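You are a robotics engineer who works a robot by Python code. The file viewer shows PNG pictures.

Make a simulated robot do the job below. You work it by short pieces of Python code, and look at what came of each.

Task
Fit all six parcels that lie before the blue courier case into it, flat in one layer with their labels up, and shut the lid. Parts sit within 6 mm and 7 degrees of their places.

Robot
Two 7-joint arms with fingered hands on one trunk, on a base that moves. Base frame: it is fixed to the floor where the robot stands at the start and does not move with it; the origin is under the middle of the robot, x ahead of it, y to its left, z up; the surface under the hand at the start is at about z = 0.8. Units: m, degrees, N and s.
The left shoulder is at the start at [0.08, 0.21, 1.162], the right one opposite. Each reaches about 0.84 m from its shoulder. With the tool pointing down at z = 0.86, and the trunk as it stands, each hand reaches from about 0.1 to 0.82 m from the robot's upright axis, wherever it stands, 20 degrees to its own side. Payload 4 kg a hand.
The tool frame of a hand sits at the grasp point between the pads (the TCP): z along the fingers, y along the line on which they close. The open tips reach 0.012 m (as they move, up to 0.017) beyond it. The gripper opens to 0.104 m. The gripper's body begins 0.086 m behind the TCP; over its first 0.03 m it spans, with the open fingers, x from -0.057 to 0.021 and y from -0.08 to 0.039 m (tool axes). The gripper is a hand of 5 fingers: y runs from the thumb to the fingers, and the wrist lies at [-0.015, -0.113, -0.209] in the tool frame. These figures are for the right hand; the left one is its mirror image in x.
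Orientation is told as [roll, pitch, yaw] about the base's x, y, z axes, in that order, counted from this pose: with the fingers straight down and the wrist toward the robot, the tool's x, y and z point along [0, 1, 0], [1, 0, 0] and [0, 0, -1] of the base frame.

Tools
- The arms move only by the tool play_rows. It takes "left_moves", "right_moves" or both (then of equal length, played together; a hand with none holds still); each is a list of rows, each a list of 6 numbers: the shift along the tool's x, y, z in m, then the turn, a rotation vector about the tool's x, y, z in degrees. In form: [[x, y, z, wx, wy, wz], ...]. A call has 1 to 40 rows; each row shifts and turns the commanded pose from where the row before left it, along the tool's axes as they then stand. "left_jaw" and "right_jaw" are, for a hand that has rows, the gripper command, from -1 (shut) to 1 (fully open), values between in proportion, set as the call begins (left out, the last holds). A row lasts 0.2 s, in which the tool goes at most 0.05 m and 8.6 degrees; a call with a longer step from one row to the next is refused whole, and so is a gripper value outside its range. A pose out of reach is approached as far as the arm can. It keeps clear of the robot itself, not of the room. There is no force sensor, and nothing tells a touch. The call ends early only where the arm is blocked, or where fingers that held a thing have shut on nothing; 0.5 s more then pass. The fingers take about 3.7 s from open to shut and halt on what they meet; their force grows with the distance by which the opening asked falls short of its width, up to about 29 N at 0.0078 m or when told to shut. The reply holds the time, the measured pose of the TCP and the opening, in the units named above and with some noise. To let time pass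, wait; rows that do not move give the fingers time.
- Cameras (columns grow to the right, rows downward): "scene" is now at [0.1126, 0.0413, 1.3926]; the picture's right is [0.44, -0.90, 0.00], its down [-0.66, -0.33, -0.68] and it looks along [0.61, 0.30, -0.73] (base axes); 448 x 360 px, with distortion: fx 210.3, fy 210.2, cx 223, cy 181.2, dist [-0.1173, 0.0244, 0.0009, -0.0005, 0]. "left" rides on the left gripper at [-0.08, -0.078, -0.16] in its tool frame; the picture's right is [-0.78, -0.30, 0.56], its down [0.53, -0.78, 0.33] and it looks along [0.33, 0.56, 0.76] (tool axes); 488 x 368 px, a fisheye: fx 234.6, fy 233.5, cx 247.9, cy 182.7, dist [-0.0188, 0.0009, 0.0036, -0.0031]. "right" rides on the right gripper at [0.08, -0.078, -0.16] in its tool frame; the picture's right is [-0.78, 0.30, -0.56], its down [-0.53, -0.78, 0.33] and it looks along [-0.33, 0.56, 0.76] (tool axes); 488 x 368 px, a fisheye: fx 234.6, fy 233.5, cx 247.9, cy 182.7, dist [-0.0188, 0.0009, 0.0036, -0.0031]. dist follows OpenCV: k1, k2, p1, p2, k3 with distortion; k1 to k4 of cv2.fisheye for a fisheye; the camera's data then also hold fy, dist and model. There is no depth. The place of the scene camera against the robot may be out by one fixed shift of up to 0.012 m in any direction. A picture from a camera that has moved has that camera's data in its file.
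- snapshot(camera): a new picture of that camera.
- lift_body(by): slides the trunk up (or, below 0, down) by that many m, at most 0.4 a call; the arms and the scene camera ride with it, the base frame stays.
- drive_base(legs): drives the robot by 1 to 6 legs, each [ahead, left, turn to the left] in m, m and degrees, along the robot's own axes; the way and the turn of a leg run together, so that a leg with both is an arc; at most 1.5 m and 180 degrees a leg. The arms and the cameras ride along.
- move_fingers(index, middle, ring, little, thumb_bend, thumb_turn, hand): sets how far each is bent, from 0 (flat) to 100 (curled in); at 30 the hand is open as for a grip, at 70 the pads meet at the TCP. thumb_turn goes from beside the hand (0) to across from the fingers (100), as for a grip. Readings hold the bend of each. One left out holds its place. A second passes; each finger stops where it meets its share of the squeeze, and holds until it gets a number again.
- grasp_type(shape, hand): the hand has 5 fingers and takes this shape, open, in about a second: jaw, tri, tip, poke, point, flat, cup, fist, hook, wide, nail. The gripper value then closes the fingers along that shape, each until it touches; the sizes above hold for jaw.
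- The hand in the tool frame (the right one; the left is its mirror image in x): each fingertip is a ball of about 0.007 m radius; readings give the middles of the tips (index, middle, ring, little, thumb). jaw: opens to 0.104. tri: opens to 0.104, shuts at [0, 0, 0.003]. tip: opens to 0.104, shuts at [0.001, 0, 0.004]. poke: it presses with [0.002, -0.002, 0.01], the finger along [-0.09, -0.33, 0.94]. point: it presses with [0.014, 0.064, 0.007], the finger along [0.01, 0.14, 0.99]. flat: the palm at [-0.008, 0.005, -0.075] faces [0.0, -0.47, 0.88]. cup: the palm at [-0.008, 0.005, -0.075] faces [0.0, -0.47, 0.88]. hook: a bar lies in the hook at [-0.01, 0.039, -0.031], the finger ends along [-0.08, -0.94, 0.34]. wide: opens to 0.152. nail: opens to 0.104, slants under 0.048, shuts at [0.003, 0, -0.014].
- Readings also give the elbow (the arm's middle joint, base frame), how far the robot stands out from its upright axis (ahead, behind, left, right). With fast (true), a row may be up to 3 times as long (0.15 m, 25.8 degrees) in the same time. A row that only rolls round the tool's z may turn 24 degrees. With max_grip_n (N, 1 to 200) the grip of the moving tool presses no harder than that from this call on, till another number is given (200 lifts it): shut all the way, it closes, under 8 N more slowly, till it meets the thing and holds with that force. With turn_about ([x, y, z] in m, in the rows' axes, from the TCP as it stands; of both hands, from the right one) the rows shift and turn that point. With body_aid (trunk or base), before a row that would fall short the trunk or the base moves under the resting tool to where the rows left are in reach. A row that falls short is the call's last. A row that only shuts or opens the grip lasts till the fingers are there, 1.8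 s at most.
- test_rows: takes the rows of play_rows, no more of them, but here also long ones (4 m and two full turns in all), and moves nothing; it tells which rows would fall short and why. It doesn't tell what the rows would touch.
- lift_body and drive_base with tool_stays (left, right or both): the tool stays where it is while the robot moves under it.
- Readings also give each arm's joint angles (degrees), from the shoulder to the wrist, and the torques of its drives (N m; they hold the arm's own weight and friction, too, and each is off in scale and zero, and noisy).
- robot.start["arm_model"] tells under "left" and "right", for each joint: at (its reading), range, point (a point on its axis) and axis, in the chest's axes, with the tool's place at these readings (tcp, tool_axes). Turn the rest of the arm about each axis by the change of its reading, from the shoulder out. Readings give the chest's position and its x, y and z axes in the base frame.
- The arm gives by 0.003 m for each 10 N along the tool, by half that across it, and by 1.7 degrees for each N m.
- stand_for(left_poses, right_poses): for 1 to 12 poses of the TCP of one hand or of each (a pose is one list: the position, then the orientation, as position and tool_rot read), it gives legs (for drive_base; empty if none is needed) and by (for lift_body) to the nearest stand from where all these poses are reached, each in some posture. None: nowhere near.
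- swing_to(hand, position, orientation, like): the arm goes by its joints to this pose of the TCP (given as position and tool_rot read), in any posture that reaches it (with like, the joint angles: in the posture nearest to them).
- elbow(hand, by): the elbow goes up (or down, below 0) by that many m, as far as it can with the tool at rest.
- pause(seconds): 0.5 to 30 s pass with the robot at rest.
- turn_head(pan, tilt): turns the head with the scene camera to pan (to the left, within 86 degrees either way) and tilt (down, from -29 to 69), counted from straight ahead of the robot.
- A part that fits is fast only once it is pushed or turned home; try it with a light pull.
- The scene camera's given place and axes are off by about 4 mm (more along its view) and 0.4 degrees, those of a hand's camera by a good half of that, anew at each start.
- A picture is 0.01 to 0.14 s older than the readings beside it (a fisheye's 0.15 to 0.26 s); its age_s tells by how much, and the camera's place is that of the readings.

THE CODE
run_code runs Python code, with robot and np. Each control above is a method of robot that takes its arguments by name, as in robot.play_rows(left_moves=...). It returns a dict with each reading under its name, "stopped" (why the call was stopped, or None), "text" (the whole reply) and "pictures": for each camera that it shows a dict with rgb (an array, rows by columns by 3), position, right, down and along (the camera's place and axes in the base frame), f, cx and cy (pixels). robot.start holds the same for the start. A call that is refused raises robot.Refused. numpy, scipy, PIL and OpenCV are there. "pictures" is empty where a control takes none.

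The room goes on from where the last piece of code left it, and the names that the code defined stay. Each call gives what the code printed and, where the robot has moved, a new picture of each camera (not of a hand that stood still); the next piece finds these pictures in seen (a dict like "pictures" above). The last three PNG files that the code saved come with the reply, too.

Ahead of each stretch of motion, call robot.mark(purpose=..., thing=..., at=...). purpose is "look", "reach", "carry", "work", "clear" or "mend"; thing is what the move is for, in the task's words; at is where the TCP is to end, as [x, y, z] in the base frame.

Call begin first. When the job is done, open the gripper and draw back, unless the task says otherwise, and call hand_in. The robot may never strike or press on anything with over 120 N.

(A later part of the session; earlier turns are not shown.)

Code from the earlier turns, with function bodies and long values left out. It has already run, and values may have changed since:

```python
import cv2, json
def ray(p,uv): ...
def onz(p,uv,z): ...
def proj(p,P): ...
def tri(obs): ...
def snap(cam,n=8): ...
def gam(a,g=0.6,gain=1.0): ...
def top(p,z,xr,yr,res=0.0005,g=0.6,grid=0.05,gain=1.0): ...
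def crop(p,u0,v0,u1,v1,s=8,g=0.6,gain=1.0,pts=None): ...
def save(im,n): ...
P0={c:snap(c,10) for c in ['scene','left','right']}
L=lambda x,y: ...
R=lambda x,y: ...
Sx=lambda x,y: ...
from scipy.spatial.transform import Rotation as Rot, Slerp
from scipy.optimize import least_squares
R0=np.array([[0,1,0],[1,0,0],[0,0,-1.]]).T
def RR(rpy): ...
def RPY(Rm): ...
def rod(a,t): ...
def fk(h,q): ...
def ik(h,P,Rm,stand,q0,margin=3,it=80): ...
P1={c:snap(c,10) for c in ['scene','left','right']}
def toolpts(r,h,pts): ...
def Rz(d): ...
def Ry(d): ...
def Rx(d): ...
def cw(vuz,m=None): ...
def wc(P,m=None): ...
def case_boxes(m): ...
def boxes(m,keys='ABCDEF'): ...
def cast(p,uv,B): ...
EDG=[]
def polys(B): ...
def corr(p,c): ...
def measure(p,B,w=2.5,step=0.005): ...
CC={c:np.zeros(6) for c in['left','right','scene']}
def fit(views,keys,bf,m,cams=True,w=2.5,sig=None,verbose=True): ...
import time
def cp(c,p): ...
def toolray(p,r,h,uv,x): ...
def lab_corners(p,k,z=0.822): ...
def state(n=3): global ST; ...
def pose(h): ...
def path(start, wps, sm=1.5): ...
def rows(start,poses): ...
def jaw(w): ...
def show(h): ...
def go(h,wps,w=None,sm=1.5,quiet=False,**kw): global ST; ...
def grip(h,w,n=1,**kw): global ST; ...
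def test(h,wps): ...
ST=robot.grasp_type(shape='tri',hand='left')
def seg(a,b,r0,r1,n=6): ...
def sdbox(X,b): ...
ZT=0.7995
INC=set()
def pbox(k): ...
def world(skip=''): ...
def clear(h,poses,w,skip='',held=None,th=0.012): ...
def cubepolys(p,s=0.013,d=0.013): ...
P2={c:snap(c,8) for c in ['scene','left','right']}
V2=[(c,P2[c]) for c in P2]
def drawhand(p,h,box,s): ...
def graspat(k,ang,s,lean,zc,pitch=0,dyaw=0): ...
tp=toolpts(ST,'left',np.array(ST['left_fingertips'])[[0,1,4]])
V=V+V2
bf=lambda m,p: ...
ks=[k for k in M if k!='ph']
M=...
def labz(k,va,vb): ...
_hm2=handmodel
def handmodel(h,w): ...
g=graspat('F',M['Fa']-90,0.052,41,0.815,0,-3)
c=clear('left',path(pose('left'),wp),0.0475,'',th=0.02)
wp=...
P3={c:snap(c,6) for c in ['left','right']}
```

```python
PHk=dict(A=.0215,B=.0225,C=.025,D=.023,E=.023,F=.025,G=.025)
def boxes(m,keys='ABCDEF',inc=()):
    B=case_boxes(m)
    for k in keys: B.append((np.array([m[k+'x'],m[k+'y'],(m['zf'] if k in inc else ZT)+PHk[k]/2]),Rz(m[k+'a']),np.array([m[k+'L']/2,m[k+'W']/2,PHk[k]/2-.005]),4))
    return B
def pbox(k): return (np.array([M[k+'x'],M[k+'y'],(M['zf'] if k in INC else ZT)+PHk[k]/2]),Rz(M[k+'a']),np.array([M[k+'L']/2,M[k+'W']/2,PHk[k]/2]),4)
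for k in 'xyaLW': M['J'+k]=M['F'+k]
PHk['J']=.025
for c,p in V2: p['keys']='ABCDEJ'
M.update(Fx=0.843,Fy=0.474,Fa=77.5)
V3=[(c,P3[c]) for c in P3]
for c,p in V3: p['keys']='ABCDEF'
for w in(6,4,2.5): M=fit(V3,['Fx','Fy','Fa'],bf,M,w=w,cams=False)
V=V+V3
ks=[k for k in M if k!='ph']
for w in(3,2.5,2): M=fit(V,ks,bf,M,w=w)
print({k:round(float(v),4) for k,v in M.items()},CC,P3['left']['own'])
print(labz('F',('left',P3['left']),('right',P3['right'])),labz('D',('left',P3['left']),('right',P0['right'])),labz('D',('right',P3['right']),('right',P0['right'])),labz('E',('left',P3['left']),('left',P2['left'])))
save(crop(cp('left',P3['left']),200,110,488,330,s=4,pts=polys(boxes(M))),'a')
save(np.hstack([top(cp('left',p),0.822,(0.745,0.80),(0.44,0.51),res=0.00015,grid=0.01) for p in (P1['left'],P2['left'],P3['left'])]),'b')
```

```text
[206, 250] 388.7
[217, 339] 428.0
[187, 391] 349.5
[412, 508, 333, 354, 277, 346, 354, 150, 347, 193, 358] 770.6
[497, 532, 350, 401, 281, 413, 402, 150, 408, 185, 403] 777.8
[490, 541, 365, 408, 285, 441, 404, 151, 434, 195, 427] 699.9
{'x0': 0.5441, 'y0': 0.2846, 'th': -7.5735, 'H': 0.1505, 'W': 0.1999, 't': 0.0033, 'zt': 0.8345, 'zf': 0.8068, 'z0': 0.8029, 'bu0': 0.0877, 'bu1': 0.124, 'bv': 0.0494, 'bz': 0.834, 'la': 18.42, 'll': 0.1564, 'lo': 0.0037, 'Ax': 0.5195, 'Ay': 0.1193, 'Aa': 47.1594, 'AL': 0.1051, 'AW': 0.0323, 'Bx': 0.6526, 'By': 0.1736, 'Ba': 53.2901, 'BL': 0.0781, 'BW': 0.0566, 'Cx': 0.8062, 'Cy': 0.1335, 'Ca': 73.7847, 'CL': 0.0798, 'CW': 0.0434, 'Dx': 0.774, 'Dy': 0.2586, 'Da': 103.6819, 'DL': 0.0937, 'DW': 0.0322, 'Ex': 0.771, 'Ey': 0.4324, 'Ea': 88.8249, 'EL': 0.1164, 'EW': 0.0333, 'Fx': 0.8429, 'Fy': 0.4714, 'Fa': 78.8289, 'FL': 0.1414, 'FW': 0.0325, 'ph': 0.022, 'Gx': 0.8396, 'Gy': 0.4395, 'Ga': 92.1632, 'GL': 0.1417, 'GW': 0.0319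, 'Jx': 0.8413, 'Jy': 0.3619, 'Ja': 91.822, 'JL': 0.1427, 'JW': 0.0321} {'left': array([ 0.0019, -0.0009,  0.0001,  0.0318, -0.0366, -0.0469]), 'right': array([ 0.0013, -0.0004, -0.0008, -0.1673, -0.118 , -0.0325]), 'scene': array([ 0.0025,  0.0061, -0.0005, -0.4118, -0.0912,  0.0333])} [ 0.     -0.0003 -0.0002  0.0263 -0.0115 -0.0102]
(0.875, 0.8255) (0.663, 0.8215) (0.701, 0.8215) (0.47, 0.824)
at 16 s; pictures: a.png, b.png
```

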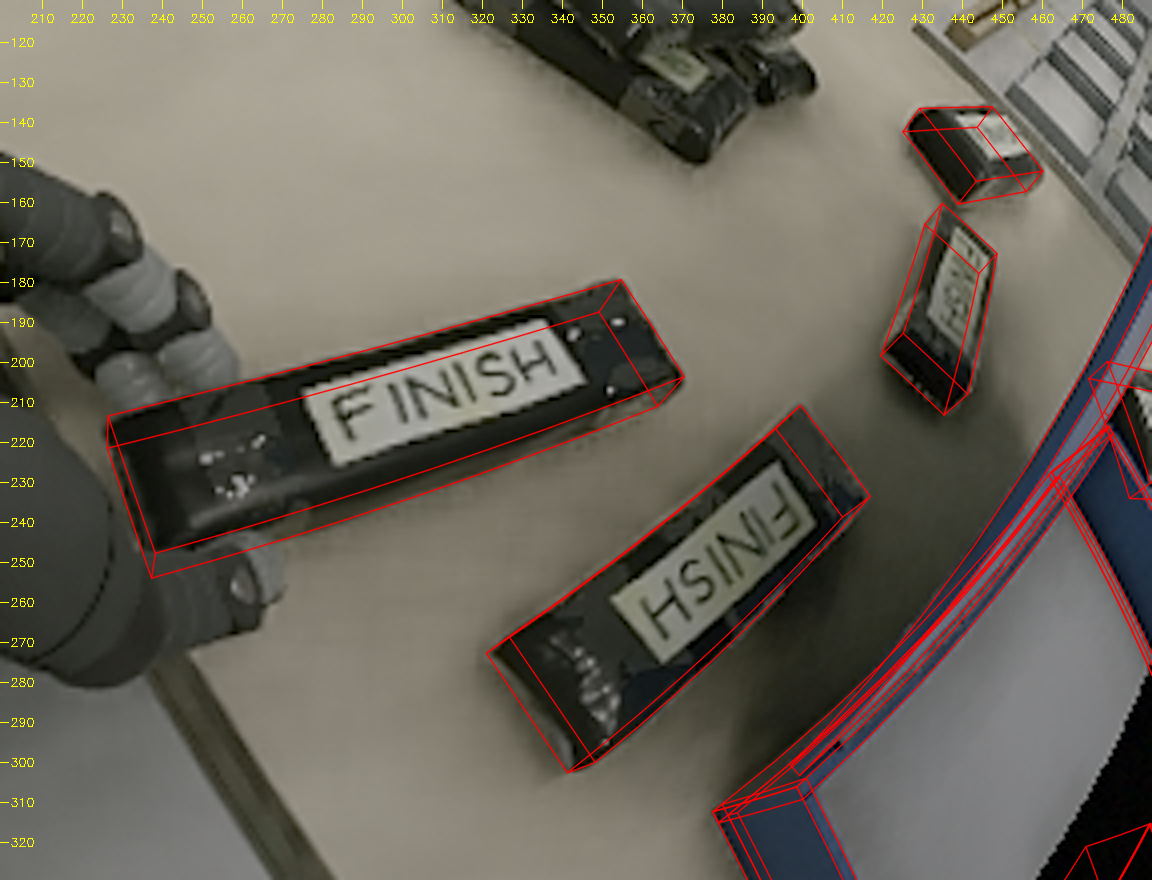

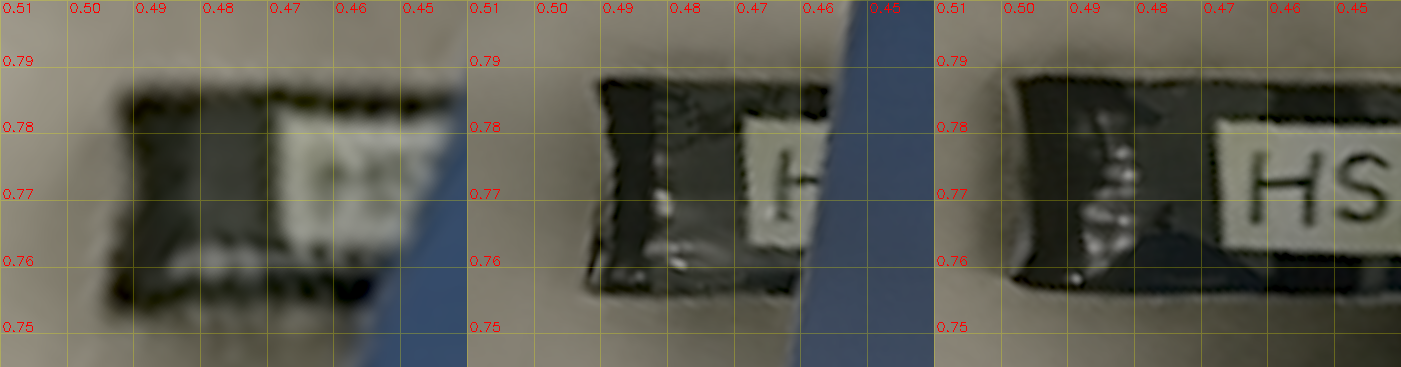

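```python
def label_rect(p,k,z):
    im=lab_corners(p,k,z);t=(im>(np.percentile(im,90)+np.percentile(im,25))/2).astype(np.uint8)
    t[:6]=0;t[-6:]=0;t[:,:14]=0;t[:,-14:]=0
    t=cv2.morphologyEx(t,cv2.MORPH_CLOSE,np.ones((7,7),np.uint8));t=cv2.morphologyEx(t,cv2.MORPH_OPEN,np.ones((5,5),np.uint8))
    c=max(cv2.findContours(t,cv2.RETR_EXTERNAL,cv2.CHAIN_APPROX_NONE)[0],key=cv2.contourArea)
    (x,y),(a,b),an=cv2.minAreaRect(c)
    if a<b:a,b,an=b,a,an-90
    an=(an+90)%180-90
    return [x*.0004-M[k+'L']/2,y*.0004-M[k+'W']/2,an,a*.0004,b*.0004]
for k,(c,p),z in [('A',('right',P0['right']),.821),('B',('right',P0['right']),.822),('C',('right',P0['right']),.8245),('D',('right',P2['right']),.8215),('E',('left',P3['left']),.821),('F',('left',P3['left']),.825)]:
    v=label_rect(cp(c,p),k,z);print(k,np.round(v,4))
    for n,x in zip(['i','j','r','l','w'],v):M[k+n]=x
    M[k+'h']=z-0.8005
M['zT']=0.8005;M['tap']=0.006;M['rnd']=0.003
def parcel(m,k,c,Rm):
    L,W,h=m[k+'L'],m[k+'W'],m[k+'h'];t=m['tap'];r=m['rnd']
    return [(c,Rm,np.array([L/2,W/2,.003]),4),(c,Rm,np.array([L/2-t*.6,W/2-.0003,h/2-r]),4),(c,Rm,np.array([L/2-t*1.3,W/2-r,h/2-.0002]),4),
            (c+Rm@[m[k+'i'],m[k+'j'],h/2-.0001],Rm@Rz(m[k+'r']),np.array([m[k+'l']/2,m[k+'w']/2,.0001]),3)]
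def Rz(d):
    c,s=np.cos(np.radians(d)),np.sin(np.radians(d));return np.array([[c,-s,0],[s,c,0],[0,0,1.]])
ALIAS=dict(G='F',J='F')
def boxes(m,keys='ABCDEF'):
    # upper case: on the table; lower case: in the case
    B=case_boxes(m)
    for k in keys:
        K=ALIAS.get(k,k.upper())
        B+=parcel(m,K,np.array([m[k+'x'],m[k+'y'],(m['zf'] if k.islower() else m['zT'])+m[K+'h']/2]),Rz(m[k+'a']))
    return B
ks=[k for k in M if k not in('ph','GL','GW','JL','JW')]
t0=time.time()
for w in(3,2,2): M=fit(V,ks,bf,M,w=w)
print({k:round(float(v),4) for k,v in M.items()},CC,P3['left']['own'],time.time()-t0)
save(crop(cp('left',P3['left']),200,110,488,330,s=4,pts=polys(boxes(M))),'a')
```

```text
A [-0.0026  0.0005 -1.0416  0.0677  0.0213]
B [ 0.0023 -0.0004 -1.3639  0.0626  0.024 ]
C [-0.0043 -0.0002  2.1211  0.0607  0.0263]
D [-0.0006 -0.0004 -2.0953  0.0698  0.0214]
E [ 0.0017 -0.0006 -0.5617  0.066   0.0196]
F [-0.0026  0.0014  0.7742  0.0665  0.0194]
[632, 701, 565, 484, 326, 562, 491, 232, 571, 386, 541] 1121.3
[686, 756, 620, 579, 371, 696, 578, 229, 698, 408, 717] 1027.9
[681, 756, 606, 540, 361, 732, 540, 239, 730, 409, 748] 1022.8
{'x0': 0.544, 'y0': 0.2849, 'th': -7.5667, 'H': 0.1504, 'W': 0.1996, 't': 0.0035, 'zt': 0.8343, 'zf': 0.807, 'z0': 0.8031, 'bu0': 0.0875, 'bu1': 0.1239, 'bv': 0.0494, 'bz': 0.8339, 'la': 18.3181, 'll': 0.1564, 'lo': 0.0038, 'Ax': 0.5189, 'Ay': 0.1194, 'Aa': 46.9912, 'AL': 0.1057, 'AW': 0.0326, 'Bx': 0.652, 'By': 0.174, 'Ba': 53.3823, 'BL': 0.0797, 'BW': 0.0567, 'Cx': 0.8054, 'Cy': 0.1339, 'Ca': 73.6028, 'CL': 0.0818, 'CW': 0.0435, 'Dx': 0.7737, 'Dy': 0.2585, 'Da': 103.673, 'DL': 0.0942, 'DW': 0.0328, 'Ex': 0.7707, 'Ey': 0.4344, 'Ea': 88.8197, 'EL': 0.1142, 'EW': 0.0333, 'Fx': 0.8423, 'Fy': 0.4712, 'Fa': 78.9043, 'FL': 0.1437, 'FW': 0.0323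, 'ph': 0.022, 'Gx': 0.8389, 'Gy': 0.44, 'Ga': 92.0446, 'GL': 0.1417, 'GW': 0.0319, 'Jx': 0.8407, 'Jy': 0.362, 'Ja': 91.8599, 'JL': 0.1427, 'JW': 0.0321, 'Ai': -0.0017, 'Aj': 0.0007, 'Ar': 0.206, 'Al': 0.0655, 'Aw': 0.0204, 'Ah': 0.0222, 'Bi': 0.0016, 'Bj': -0.0003, 'Br': -1.7644, 'Bl': 0.063, 'Bw': 0.0235, 'Bh': 0.0236, 'Ci': -0.0067, 'Cj': 0.0009, 'Cr': 1.5355, 'Cl': 0.0633, 'Cw': 0.0256, 'Ch': 0.0257, 'Di': 0.0018, 'Dj': -0.0001, 'Dr': -1.5985, 'Dl': 0.0666, 'Dw': 0.0211, 'Dh': 0.0218, 'Ei': 0.0019, 'Ej': -0.0005, 'Er': -0.3648, 'El': 0.0638, 'Ew': 0.0189, 'Eh': 0.0239, 'Fi': -0.0017, 'Fj': 0.001, 'Fr': 0.2522, 'Fl': 0.0669, 'Fw': 0.0192, 'Fh': 0.0257, 'zT': 0.7998, 'tap': 0.0034, 'rnd': 0.0047} {'left': array([ 0.0018, -0.0006, -0.    ,  0.0225, -0.0293, -0.0521]), 'right': array([ 0.0007, -0.0001, -0.0005, -0.1933, -0.1233, -0.006 ]), 'scene': array([ 0.0032,  0.0077,  0.0001, -0.3086, -0.1729,  0.022 ])} [-0.0001 -0.0003 -0.0002  0.0537  0.0528 -0.0197] 22.04462456703186
at 16 s; pictures: a.png
```

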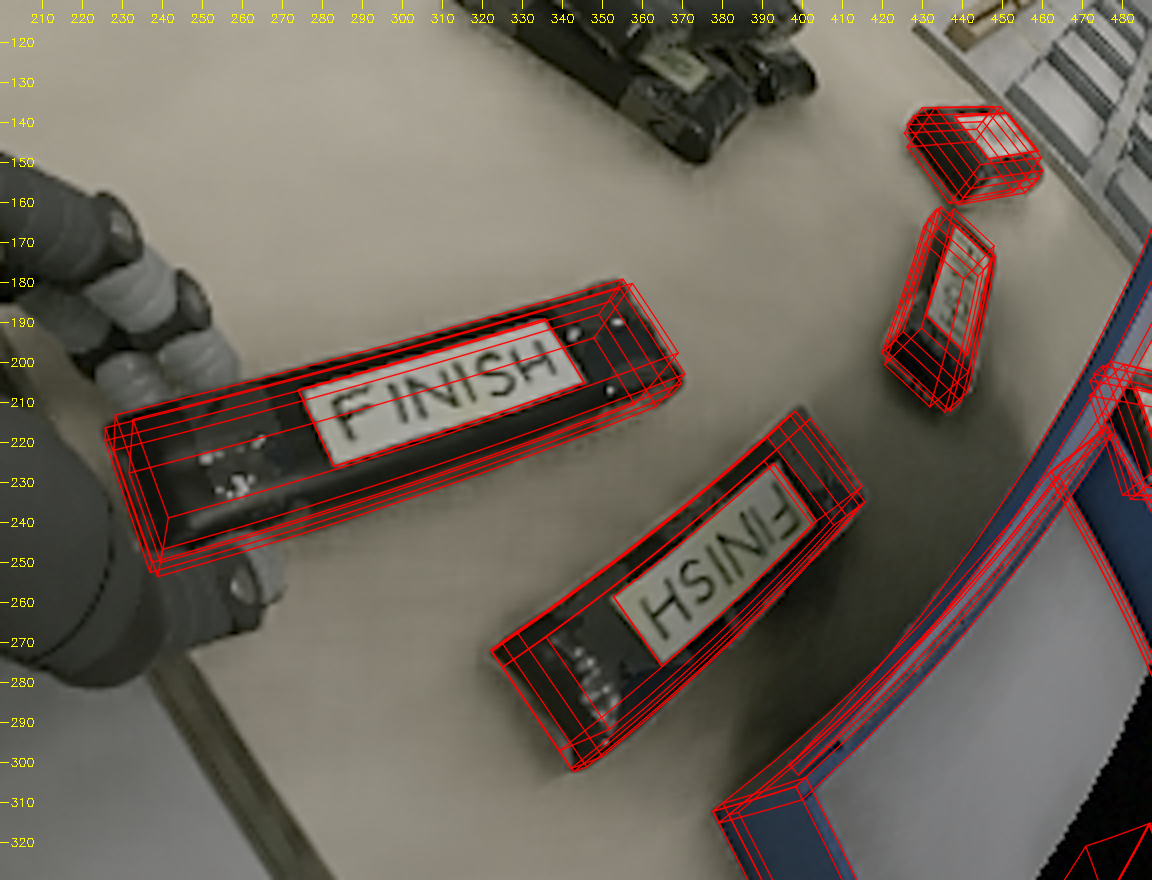

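```python
M.update(EL=0.118,Ey=0.4327,Ei=0.0036,FL=0.143,zf=0.8062,z0=0.801,tap=0.006)
ZT=0.8
def pbox(k):
    q=k.lower() if k in INC else k
    return (np.array([M[q+'x'],M[q+'y'],(M['zf'] if k in INC else ZT)+M[k+'h']/2]),Rz(M[q+'a']),np.array([M[k+'L']/2,M[k+'W']/2,M[k+'h']/2]),4)
def inhand(k,g):
    b=pbox(k);return ((b[0]-g[0])@g[1],g[1].T@b[1],b[2])
def place(held,v,u,ang,tilt=0,up=(0,1),lift=0.,ltilt=0,lup=(1,0),zf=None):
    # parcel pose in the case (ang = long axis, case frame); the side toward `up` (v,u) is raised about the opposite bottom edge
    c,Rh,hs=held;Rp=Rz(ang);cen=np.array([v,u,(zf or M['zf'])+hs[2]]);c0=cen.copy();Rt=np.eye(3)
    for t,d in((tilt,up),(ltilt,lup)):
        d=np.array([d[0],d[1],0.]);ext=abs(Rp.T@d)@hs;piv=c0-d*ext-[0,0,hs[2]]
        Q=Rot.from_rotvec(np.cross(d,[0,0,1])*np.radians(t)).as_matrix();cen=piv+Q@(cen-piv);Rt=Q@Rt
    Rw=Rz(M['th'])@Rt@Rp@Rh.T
    return cw(cen+[0,0,lift])-Rw@c,Rw
gF=graspat('F',M['Fa']-90,0.0,13,0.8168)
wp=[(pose('left')[0]+[0,0,.0002],pose('left')[1],0.002),(gF[0]+[0.004,0.022,0.002],Rz(M['Fa']-90)@Rx(-18)@R0,0.7),(gF[0],gF[1],0.4)]
c=clear('left',path(pose('left'),wp),0.044,'F',th=0.02);print(c)
hF=inhand('F',gF)
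for t in(24,28,32):
    pF=place(hF,M['H']/2,0.181,0,t,(0,1),0.001);print(t,pF[0],RPY(pF[1]),clear('left',[pF],0.031,'F',hF),clear('left',[pF],0.040,'F',th=0.005))
pF=place(hF,M['H']/2,0.181,0,28,(0,1),0.001)
wc_=[(gF[0]+[0.003,0.03,0.045],Rz(-12)@gF[1],0.6),([0.80,0.545,0.88],Rz(-70)@gF[1],0.9),(pF[0]+[0.01,0.03,0.05],pF[1],0.9),(pF[0]+[0,0,0.035],pF[1],0.5)]
test('left',wp+wc_+[(pF[0],pF[1])])
```

```text
{'tips-table': 3.0, 'tips-E': 18.0, 'fingers-table': 14.8, 'thumb-E': 12.7, 'curled-table': 8.8, 'cam-lid': 8.7}
24 [0.6419 0.4447 0.8324] [-13.      24.     -97.5667] {'tips-lwall': 0.5, 'tips-floor': 4.4, 'tips-table': 10.6, 'held-near': 3.7, 'held-far': 3.7, 'held-lwall': 5.3, 'held-floor': 1.0, 'held-lid': 9.5, 'held-table': 7.2} {'tips-lwall': -0.6, 'tips-floor': 2.6}
28 [0.6416 0.443  0.8328] [-13.      28.     -97.5667] {'tips-lwall': 3.5, 'tips-floor': 3.6, 'tips-table': 9.8, 'held-near': 3.7, 'held-far': 3.7, 'held-lwall': 6.3, 'held-floor': 1.0, 'held-lid': 9.5, 'held-table': 7.2} {'tips-lwall': 2.4, 'tips-floor': 1.5}
32 [0.6414 0.4412 0.8331] [-13.      32.     -97.5667] {'tips-lwall': 6.5, 'tips-floor': 2.7, 'tips-table': 8.9, 'held-near': 3.7, 'held-far': 3.7, 'held-lwall': 7.4, 'held-floor': 1.0, 'held-lid': 9.5, 'held-table': 7.2} {'tips-floor': 0.3}
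every row is in reach
left fingertips at the last pose, as now bent (base frame): [[0.63, 0.428, 0.82], [0.646, 0.427, 0.817], [0.677, 0.416, 0.885], [0.689, 0.413, 0.888], [0.643, 0.467, 0.84]]
at 16 s; pictures: scene
```

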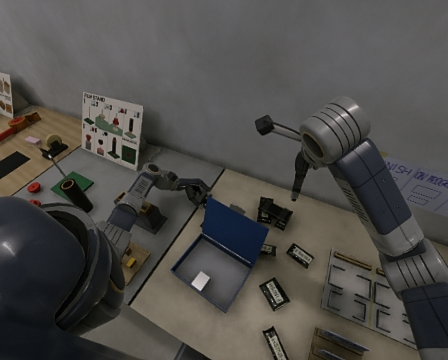

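```python
gF=graspat('F',M['Fa']-90,0.002,14,0.817)
def dwell(h,n): return (pose(h)[0]+[0,0,.0002],pose(h)[1],0.0002/0.046/n)
wp=[dwell('left',2),(gF[0]+[0.004,0.022,0.004],Rz(M['Fa']-90)@Rx(-19)@R0,0.8),(gF[0],gF[1],0.4)]
c=clear('left',path(pose('left'),wp),0.044,'F',th=0.02);print(c)
robot.mark(purpose="reach",thing="longest parcel, at its middle",at=[float(x) for x in gF[0]])
go('left',wp,w=0.044);print(gF[0],RPY(gF[1]))
P4={c:snap(c,6) for c in ['left','right']}
for p in P4.values():p['keys']='ABCDEF'
for w in(4,2.5): M=fit(list(P4.items()),['Fx','Fy','Fa'],bf,M,w=w,cams=False)
print([M['F'+k] for k in 'xya'])
save(crop(cp('left',P4['left']),130,100,400,330,s=4,pts=polys(boxes(M,'F')[-4:])),'a')
```

```text
{'tips-table': 3.0, 'tips-E': 18.4, 'fingers-table': 14.8, 'thumb-E': 13.1, 'curled-table': 8.8, 'cam-lid': 10.3}
None t 18.8 left [0.8433 0.4761 0.8201] [-13.9  -0.2 -11. ] w 0.0442 bend [53.0, 54.0, 95.0, 96.0, 52.0, 100.0] 
 q [68.8, 28.6, -66.4, 79.5, 50.0, -59.4, -17.4] elbow [0.4437, 0.5438, 0.9943] chest [0.3342, 0.2013, 1.2621] 
 tips [[-0.0084, 0.0288, 0.0043], [0.0081, 0.0279, 0.0041], [0.0242, -0.0071, -0.0554], [0.0361, -0.0071, -0.0622], [-0.0001, -0.0302, 0.0029]]
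[0.8428 0.474  0.8206] [-14.       0.     -11.0957]
[31, 475] 240.5
[30, 663] 246.4
[np.float64(0.8413996827065207), np.float64(0.47172211246730245), np.float64(79.22604681566716)]
at 19 s; pictures: scene, left, a.png
```

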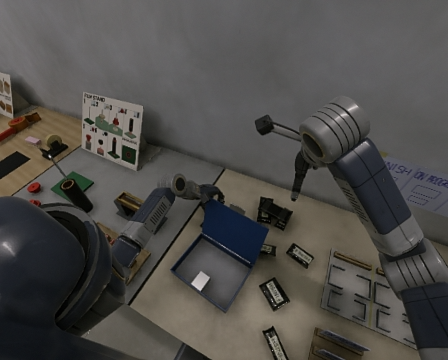

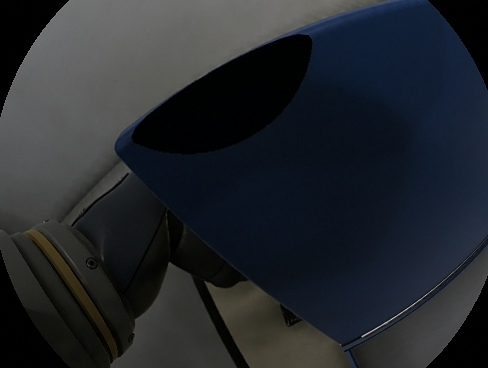

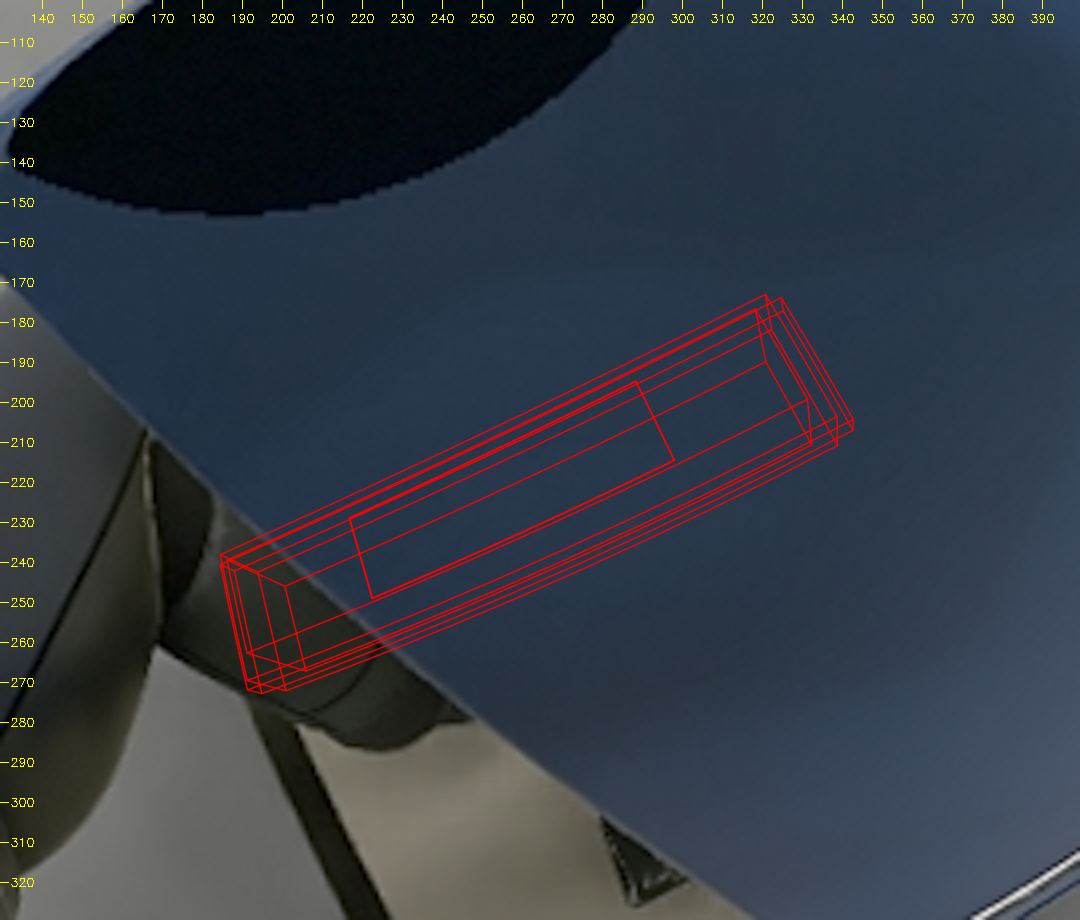

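```python
pa=pose('left')
grip('left',0.0,1,max_grip_n=14)
if 0.026<ST['left_grip_width']<0.036:
    gm=((pa[0]+pose('left')[0])/2,gF[1]);hF=inhand('F',gm);print(hF[0])
    pF=place(hF,M['H']/2,0.181,0,27,(0,1),0.001)
    wp=[(gm[0]+[0.0,0.005,0.02],gF[1],0.4),(gm[0]+[0.003,0.035,0.05],Rz(-15)@gF[1],0.8),([0.80,0.545,0.88],Rz(-70)@gF[1],1),(pF[0]+[0.01,0.05,0.05],pF[1],1),(pF[0]+[0,0,0.036],pF[1],0.5)]
    c=clear('left',path(pose('left'),wp),0.031,'F',hF,th=0.02);print(c)
    if min(v for k,v in c.items() if 'table' not in k)>4:
        robot.mark(purpose="carry",thing="longest parcel",at=[float(x) for x in pF[0]])
        go('left',wp);print(wp[-1][0],RPY(pF[1]))
        P5={c:snap(c,6) for c in ['left','right','scene']}
        P_,R_=pose('left')
        save(crop(cp('left',P5['left']),100,0,440,368,s=3,pts=polys(case_boxes(M)+parcel(M,'F',P_+R_@hF[0],R_@hF[1])[::3])),'a')
```

```text
None t 20.3 left [0.8432 0.476  0.8202] [-13.9  -0.2 -11. ] w 0.0277 bend [60.0, 60.0, 98.0, 100.0, 58.0, 100.0] 
 q [68.8, 28.6, -66.4, 79.5, 50.0, -59.5, -17.5] elbow [0.4437, 0.5438, 0.9943] chest [0.3342, 0.2013, 1.2621] 
 tips [[-0.0096, 0.0201, 0.0039], [0.0092, 0.0197, 0.0044], [0.0253, -0.0068, -0.0598], [0.0351, -0.0065, -0.0665], [0.0004, -0.0225, 0.0031]]
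[-0.0027 -0.001   0.0082]
{'tips-table': 13.0, 'fingers-lid': 4.1, 'curled-lid': -2.1, 'palm-lid': -2.0, 'cam-lid': 14.6, 'held-near': 9.6, 'held-far': 9.6, 'held-lwall': 18.1, 'held-lid': 11.0, 'held-table': 5.9}
at 20 s; pictures: scene, left
```

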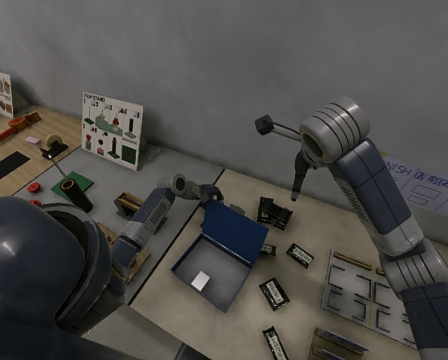

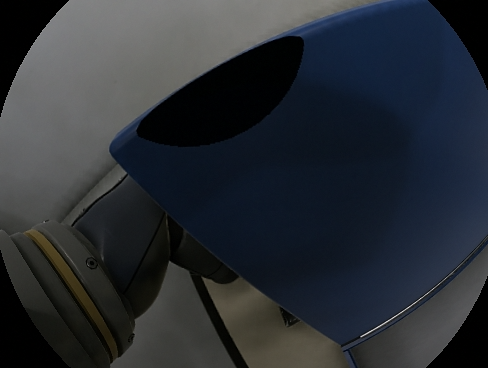

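```python
pF0=place(hF,M['H']/2,0.181,0,8,(0,1),0.001)
wp=[(gm[0]+[0.0,0.005,0.02],gF[1],0.4),(gm[0]+[0.003,0.035,0.05],Rz(-15)@gF[1],0.8),([0.80,0.545,0.88],Rz(-65)@gF[1],1),([0.675,0.535,0.885],pF0[1],1),(pF[0]+[0,0.005,0.046],pF[1],0.8),(pF[0]+[0,0,0.036],pF[1],0.4)]
c=clear('left',path(pose('left'),wp),0.031,'F',hF,th=0.02);print(c)
if min(v for k,v in c.items() if 'table' not in k)>4:
    robot.mark(purpose="carry",thing="longest parcel",at=[float(x) for x in pF[0]])
    go('left',wp);print(wp[-1][0],RPY(pF[1]))
    P5={c:snap(c,6) for c in ['left','right','scene']}
    P_,R_=pose('left')
    save(crop(cp('left',P5['left']),100,0,440,368,s=3,pts=polys(case_boxes(M)+parcel(M,'F',P_+R_@hF[0],R_@hF[1])[::3])),'a')
```

```text
{'tips-table': 12.7, 'cam-lid': 14.5, 'held-near': 9.6, 'held-far': 9.6, 'held-lid': 11.0, 'held-table': 5.6}
None t 24.3 left [0.6448 0.4413 0.8694] [-14.3  26.9 -98.3] w 0.0274 bend [60.0, 60.0, 100.0, 100.0, 58.0, 100.0] 
 q [68.2, 48.8, -96.7, 103.2, 63.4, -98.4, -53.2] elbow [0.4767, 0.6284, 1.0667] chest [0.3342, 0.2014, 1.2619] 
 tips [[-0.0096, 0.0201, 0.0039], [0.0092, 0.0197, 0.0044], [0.0252, -0.0037, -0.0663], [0.0367, -0.0057, -0.0706], [-0.0012, -0.0239, 0.0032]]
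[0.6453 0.4421 0.868 ] [-14.1639  26.9995 -97.9278]
at 24 s; pictures: scene, left, a.png
```

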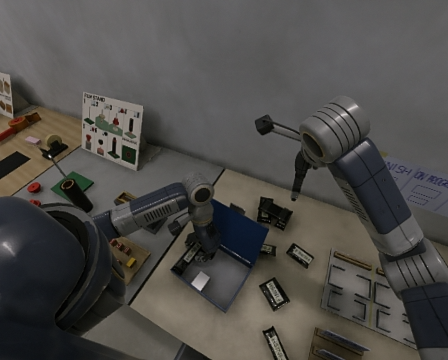

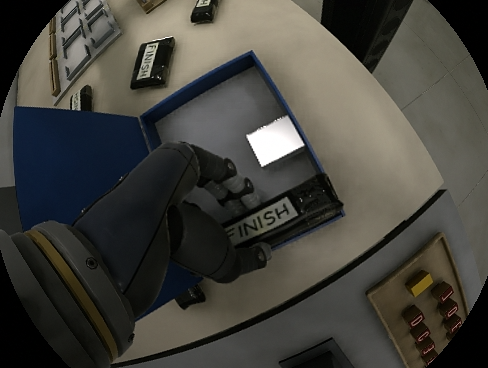

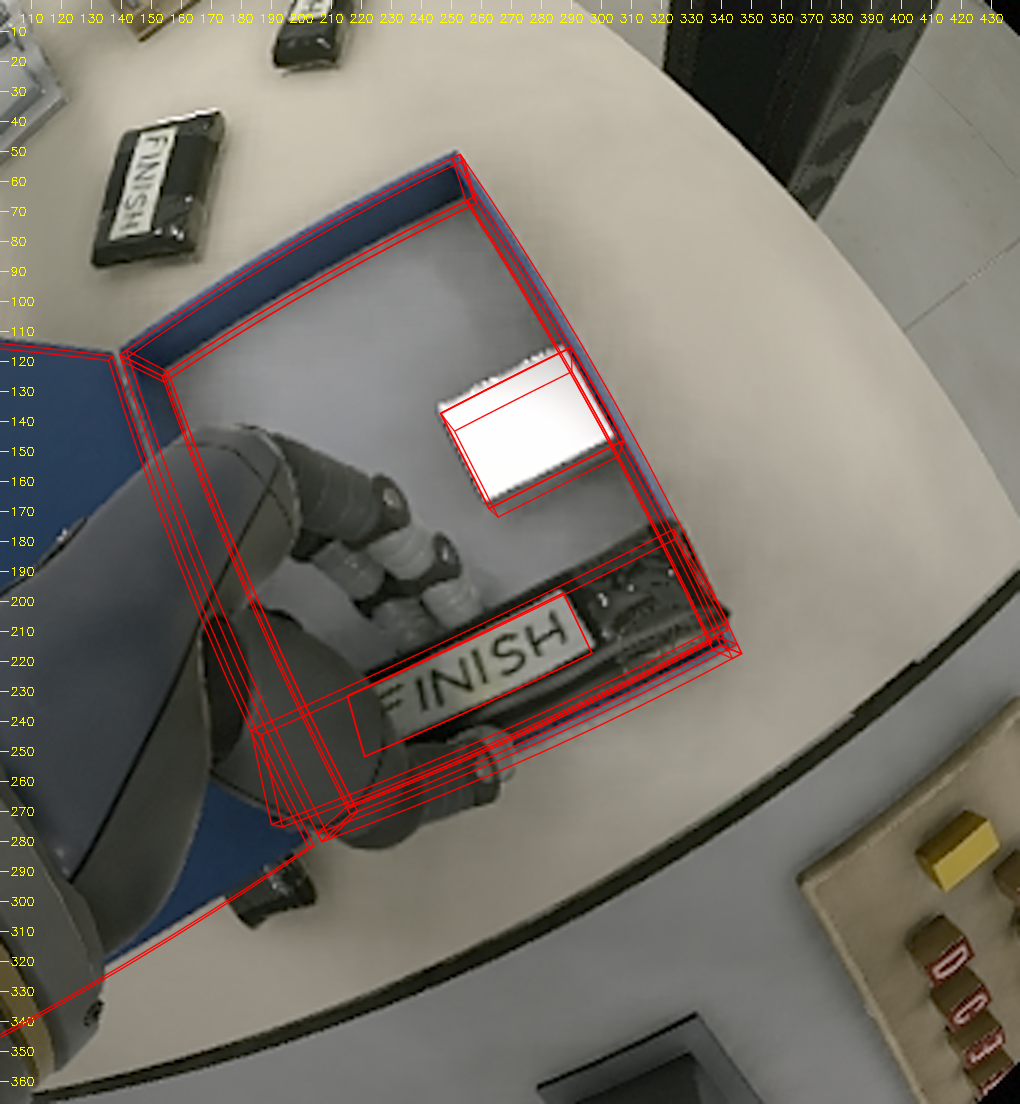

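```python
def handmask(p,hands=('left','right'),dil=0.003):
    m=np.zeros(p['rgb'].shape[:2],np.uint8);a=np.linspace(0,6.29,24)
    for h in hands:
        P,Rm=pose(h)
        for n,sp in handmodel(h,max(0.02,ST[h+'_grip_width'])).items():
            for x,rr in zip(P+sp[:,:3]@Rm.T,sp[:,3]+dil):
                d=x-p['position'];L_=np.linalg.norm(d);d/=L_
                if L_<rr*1.3 or d@p['along']<0.2: continue
                e1=np.cross(d,[1,0,0]);e1/=np.linalg.norm(e1);e2=np.cross(d,e1)
                cv2.fillPoly(m,[np.clip(proj(p,x+rr*(np.outer(np.cos(a),e1)+np.outer(np.sin(a),e2))),-2000,2000).astype(np.int32)],1)
    return m
_meas=measure
def measure(p,B,w=2.5,step=0.004):
    bi,lc,uv,n=_meas(p,B,w,step)
    if 'mask' in p and len(bi):
        ok=p['mask'][uv[:,1].round().astype(int),uv[:,0].round().astype(int)]==0;return bi[ok],lc[ok],uv[ok],n[ok]
    return bi,lc,uv,n
def genfit(c,p,bfun,sig,ws=(5,3.5,2.5),camsig=(.001,.25)):
    # bfun(x)->boxes, x with prior sig; the picture's own pose error is fitted along
    n=len(sig);x=np.zeros(n+6);sg=np.r_[sig,[camsig[0]]*3,[camsig[1]]*3];pc=corr(p,CC[c])
    for w in ws:
        bi,lc,uv,nn=measure(corr(pc,x[n:]),bfun(x[:n]),w,0.003)
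        def res(z):
            x=z*sg;B=bfun(x[:n]);Cn=np.array([b[0] for b in B]);Rn=np.array([b[1] for b in B]);Hn=np.array([b[2] for b in B])
            e=((proj(corr(pc,x[n:]),Cn[bi]+np.einsum('nij,nj->ni',Rn[bi],lc*Hn[bi]))-uv)*nn).sum(1)/0.6
            return np.r_[0.6*np.sign(e)*np.sqrt(np.log1p(e*e)),z]
        x=least_squares(res,x/sg,max_nfev=15).x*sg
    p['own']=x[n:];return x[:n]
def heldfit(h,k,held,keys,box=(100,0,440,368),s=3,name='a'):
    p=snap(h,6);p['mask']=handmask(p);P_,R_=pose(h);c0=P_+R_@held[0];Rp=R_@held[1]
    f=lambda x:(c0+Rp@x[:3],Rp@Rot.from_rotvec(np.radians(x[3:])).as_matrix())
    x=genfit(h,p,lambda x:boxes(M,keys)+parcel(M,k,*f(x)),[.002,.001,.0007,3,1,2])
    c,Rq=f(x);print('in-hand shift',x,'cam',p['own'],'\nparcel in case frame',wc(c),Rot.from_matrix(Rz(-M['th'])@Rq).as_euler('xyz',degrees=True))
    B=boxes(M,keys);save(crop(cp(h,p),*box,s=s,pts=polys(B[:8]+B[8::4]+B[11::4]+parcel(M,k,c,Rq)[::3])),name)
    return ((c-P_)@R_,R_.T@Rq,held[2]),p
hF2,p=heldfit('left','F',hF,'ABCDE')
pF=place(hF2,M['H']/2,0.181,0,27,(0,1),0.001);print(pF[0],RPY(pF[1]),clear('left',[pF],0.03,'F',hF2))
P_,R_=pose('left');pb=polys(parcel(M,'F',P_+R_@hF2[0],R_@hF2[1])[::3])
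save(np.hstack([crop(cp('right',P5['right']),0,200,90,330,s=6,pts=pb),crop(cp('scene',P5['scene']),150,200,260,330,s=6,pts=pb)]),'b')
```

```text
in-hand shift [-0.0011  0.0024 -0.0006  0.1611  0.2133  0.7718] cam [ 0.0018  0.0029 -0.0018  0.0859 -0.1515 -0.0797] 
parcel in case frame [0.0737 0.175  0.8639] [27.063  -0.0382  0.4739]
[0.646  0.4395 0.8315] [-14.3413  26.8362 -98.7926] {'tips-lwall': 5.3, 'tips-floor': 2.7, 'tips-table': 8.9, 'held-near': 3.7, 'held-far': 3.7, 'held-lwall': 6.0, 'held-floor': 1.0, 'held-lid': 9.5, 'held-table': 7.2}
at 24 s; pictures: a.png, b.png
```

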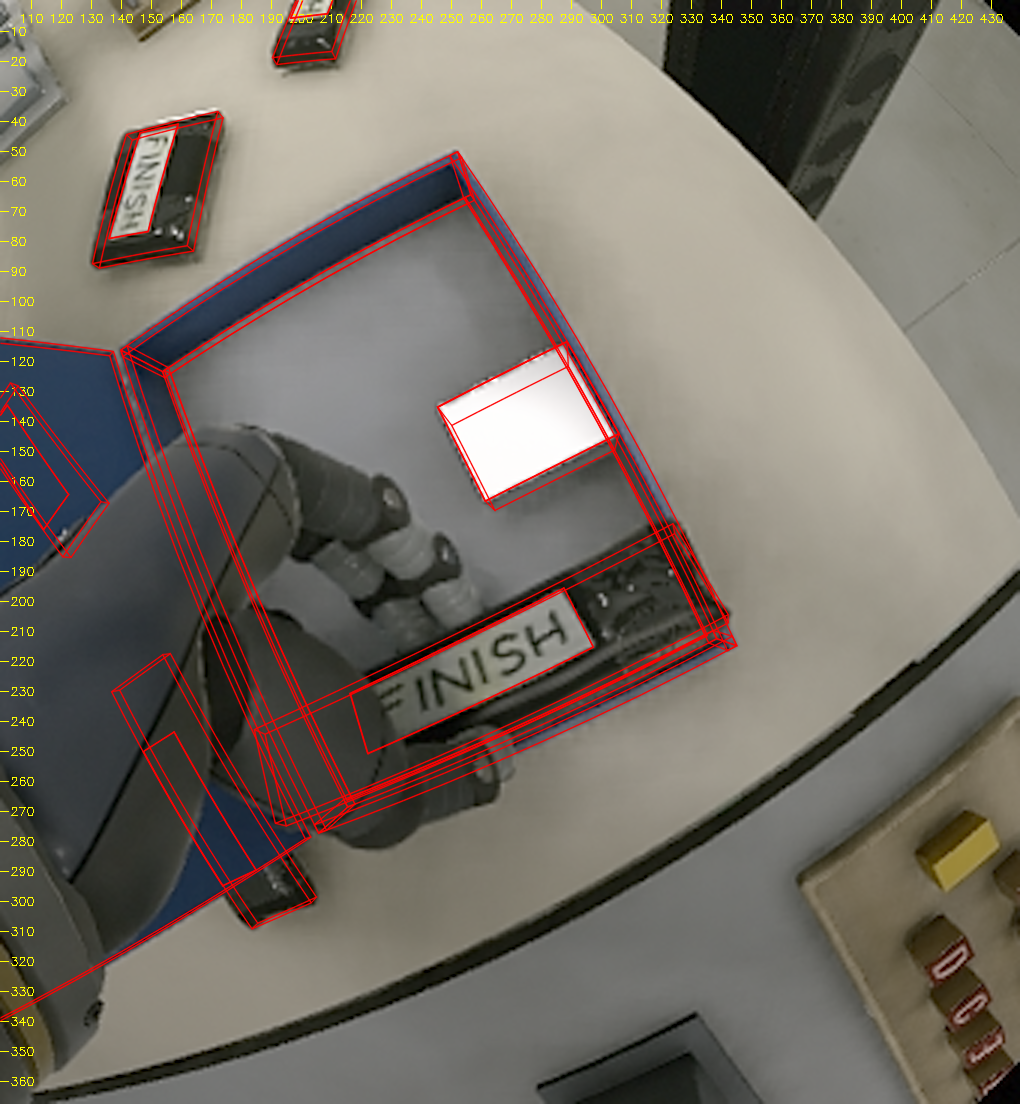

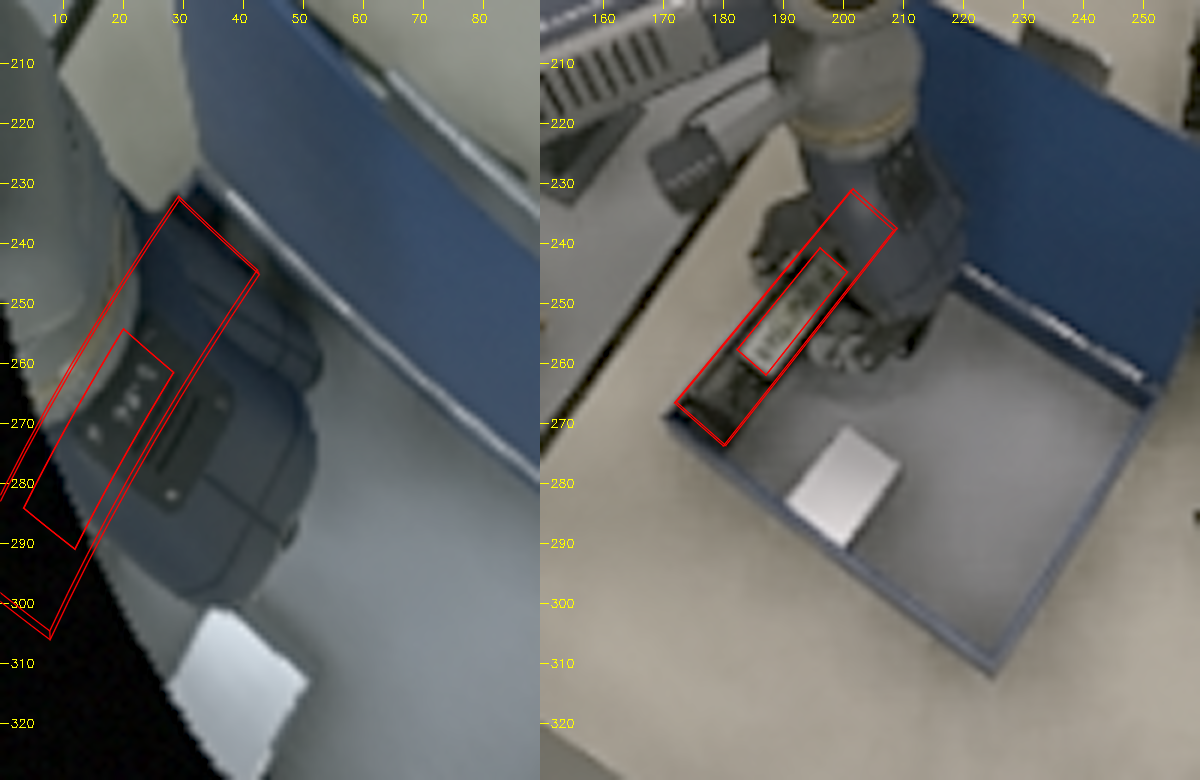

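```python
def addview(h,p,keys,held=None):
    q=dict(p);q['keys']=keys;q['mask']=p['mask'].copy() if 'mask' in p else handmask(p)
    if held is not None:
        P_,R_=pose(h);g=np.array([a for _,a,b in EDG]+[b for _,a,b in EDG]+[(a+b)/2 for _,a,b in EDG])
        uv=proj(cp(h,p),P_+(held[0]+(g*(held[2]+.003))@held[1].T)@R_.T)
        cv2.fillPoly(q['mask'],[cv2.convexHull(uv.astype(np.int32))],1)
    V.append((h,q))
addview('left',p,'ABCDE',hF2)
ks=[k for k in M if k not in('ph','GL','GW','JL','JW','EL','FL','tap','rnd','zT')]
for w in(2.5,2,2): M=fit(V,ks,bf,M,w=w)
print({k:round(float(v),4) for k,v in M.items() if k[0].islower() or k[1] in 'xyah'},CC);print([q['own'] for c,q in V])
hF2,p=heldfit('left','F',hF,'ABCDE')
pF=place(hF2,M['H']/2,M['W']-0.0186,0,27,(0,1),0.001);print(pF[0],RPY(pF[1]),clear('left',[pF],0.03,'F',hF2))
```

```text
[745, 870, 778, 676, 419, 839, 677, 300, 834, 454, 844, 567] 1545.5
[779, 872, 803, 739, 459, 899, 731, 297, 892, 470, 877, 543] 1442.7
[781, 874, 796, 719, 459, 895, 720, 295, 894, 475, 880, 529] 1420.8
Traceback (most recent call last):
  File "code29", line 12, in <module>
    print({k:round(float(v),4) for k,v in M.items() if k[0].islower() or k[1] in 'xyah'},CC);print([q['own'] for c,q in V])
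                                                                         ~^^^
IndexError: string index out of range
at 24 s; pictures: none, as the robot has not moved
```

```python
def pm(): print({k:round(float(v),4) for k,v in M.items() if k[0].islower() or k[-1] in 'xyahHW'},CC)
pm();print(np.array([q['own'] for c,q in V]))
hF2,p=heldfit('left','F',hF,'ABCDE')
pF=place(hF2,M['H']/2,M['W']-0.0186,0,27,(0,1),0.001);print(pF[0],RPY(pF[1]),clear('left',[pF],0.03,'F',hF2))
```

```text
{'x0': 0.5422, 'y0': 0.2836, 'th': -7.5544, 'H': 0.1504, 'W': 0.1998, 't': 0.0032, 'zt': 0.8348, 'zf': 0.8068, 'z0': 0.8023, 'bu0': 0.0877, 'bu1': 0.1239, 'bv': 0.0494, 'bz': 0.8341, 'la': 18.2725, 'll': 0.1559, 'lo': 0.0039, 'Ax': 0.5175, 'Ay': 0.1185, 'Aa': 46.8977, 'AW': 0.033, 'Bx': 0.6503, 'By': 0.173, 'Ba': 53.3028, 'BW': 0.0567, 'Cx': 0.8034, 'Cy': 0.1329, 'Ca': 73.6368, 'CW': 0.0435, 'Dx': 0.7719, 'Dy': 0.2576, 'Da': 103.562, 'DW': 0.0326, 'Ex': 0.7689, 'Ey': 0.4315, 'Ea': 88.8698, 'EW': 0.0332, 'Fx': 0.8402, 'Fy': 0.4698, 'Fa': 78.9081, 'FW': 0.0321, 'ph': 0.022, 'Gx': 0.8368, 'Gy': 0.4387, 'Ga': 92.0799, 'GW': 0.0319, 'Jx': 0.8386, 'Jy': 0.3607, 'Ja': 91.8874, 'JW': 0.0321, 'Ah': 0.0209, 'Bh': 0.0234, 'Ch': 0.0259, 'Dh': 0.022, 'Eh': 0.0243, 'Fh': 0.0264, 'zT': 0.7998, 'tap': 0.006, 'rnd': 0.0047} {'left': array([ 0.0039,  0.0004, -0.0011,  0.0821, -0.1055, -0.0465]), 'right': array([ 0.0007,  0.0022, -0.0011, -0.1578, -0.1111, -0.0066]), 'scene': array([ 0.0032,  0.01  , -0.0007, -0.2636, -0.1528,  0.0337])}
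[[-0.0001 -0.     -0.0001  0.0451  0.0026  0.0071]
 [-0.0002 -0.0001  0.0005 -0.0988  0.0009  0.0347]
 [-0.0001 -0.0001  0.0001 -0.0563  0.0402  0.0246]
 [ 0.0001  0.      0.     -0.0298 -0.0045 -0.0042]
 [ 0.0005  0.0001 -0.0004 -0.0245  0.0983  0.0135]
 [ 0.0001  0.0014 -0.0011 -0.0872 -0.0488  0.0321]
 [ 0.      0.      0.0001 -0.0258 -0.0042 -0.0016]
 [-0.0001  0.0003  0.0003  0.0209 -0.0999 -0.0571]
 [ 0.0001 -0.0004  0.0005  0.0577 -0.0182 -0.0297]
 [ 0.     -0.0004  0.      0.0304  0.0402  0.0165]
 [-0.     -0.0007  0.0005  0.0605  0.009  -0.0281]
 [ 0.0001  0.0001 -0.0004  0.085  -0.0564 -0.015 ]]
in-hand shift [-0.0028  0.0011 -0.0003  0.5161  0.1095  0.9411] cam [ 0.0003  0.0001 -0.0005  0.0851 -0.0683 -0.0452] 
parcel in case frame [0.0736 0.1752 0.8636] [27.4167 -0.2102  0.5644]
[0.6462 0.4395 0.8324] [-14.5242  26.4784 -98.9659] {'tips-lwall': 4.1, 'tips-floor': 3.1, 'tips-table': 9.9, 'held-near': 3.7, 'held-far': 3.7, 'held-lwall': 6.0, 'held-floor': 1.0, 'held-lid': 9.4, 'held-table': 7.8}
at 24 s; pictures: a.png
```

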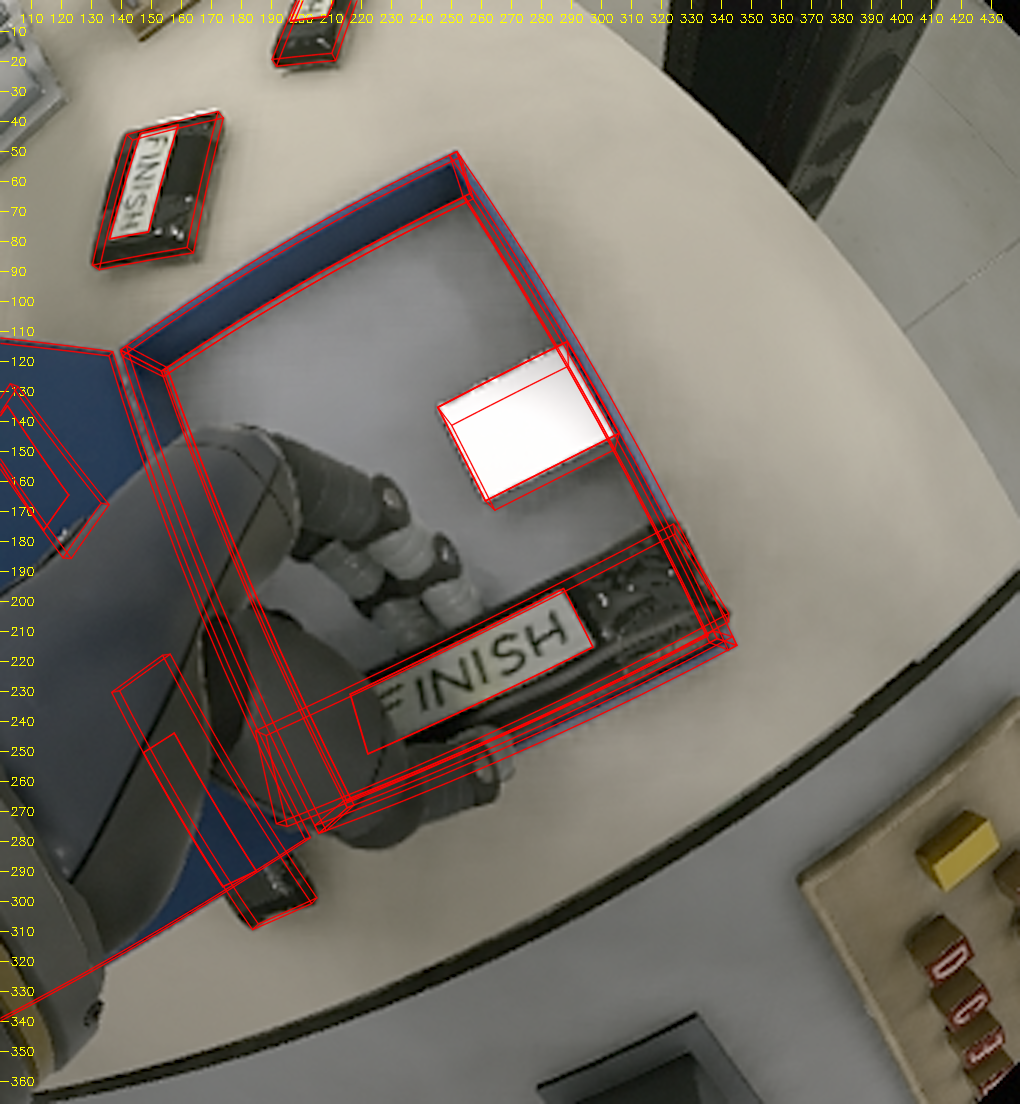

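```python
go('left',[(pF[0]+[0,0,0.028],pF[1],0.2),(pF[0]-[0,0,0.0005],pF[1],0.2)])
hF3,p=heldfit('left','F',hF2,'ABCDE')
print(place(hF3,M['H']/2,M['W']-0.0186,0,27,(0,1),0.0)[0])
```

```text
None t 25.9 left [0.6457 0.4398 0.8301] [-14.4  26.7 -98.9] w 0.0274 bend [60.0, 60.0, 100.0, 100.0, 58.0, 100.0] 
 q [68.4, 46.1, -100.4, 97.9, 60.0, -93.7, -56.7] elbow [0.4731, 0.622, 1.0556] chest [0.3342, 0.2013, 1.2618] 
 tips [[-0.0096, 0.0201, 0.0039], [0.0092, 0.0197, 0.0044], [0.0252, -0.0037, -0.0663], [0.0367, -0.0057, -0.0706], [-0.0012, -0.0239, 0.0032]]
in-hand shift [ 0.0006 -0.0006  0.0001  1.0114  0.0643  0.6947] cam [ 0.0006 -0.0001  0.0004  0.413  -0.0272 -0.1243] 
parcel in case frame [0.0753 0.1733 0.8241] [28.2274 -0.3826  0.6549]
[0.6456 0.4402 0.8317]
at 26 s; pictures: scene, left, a.png
```

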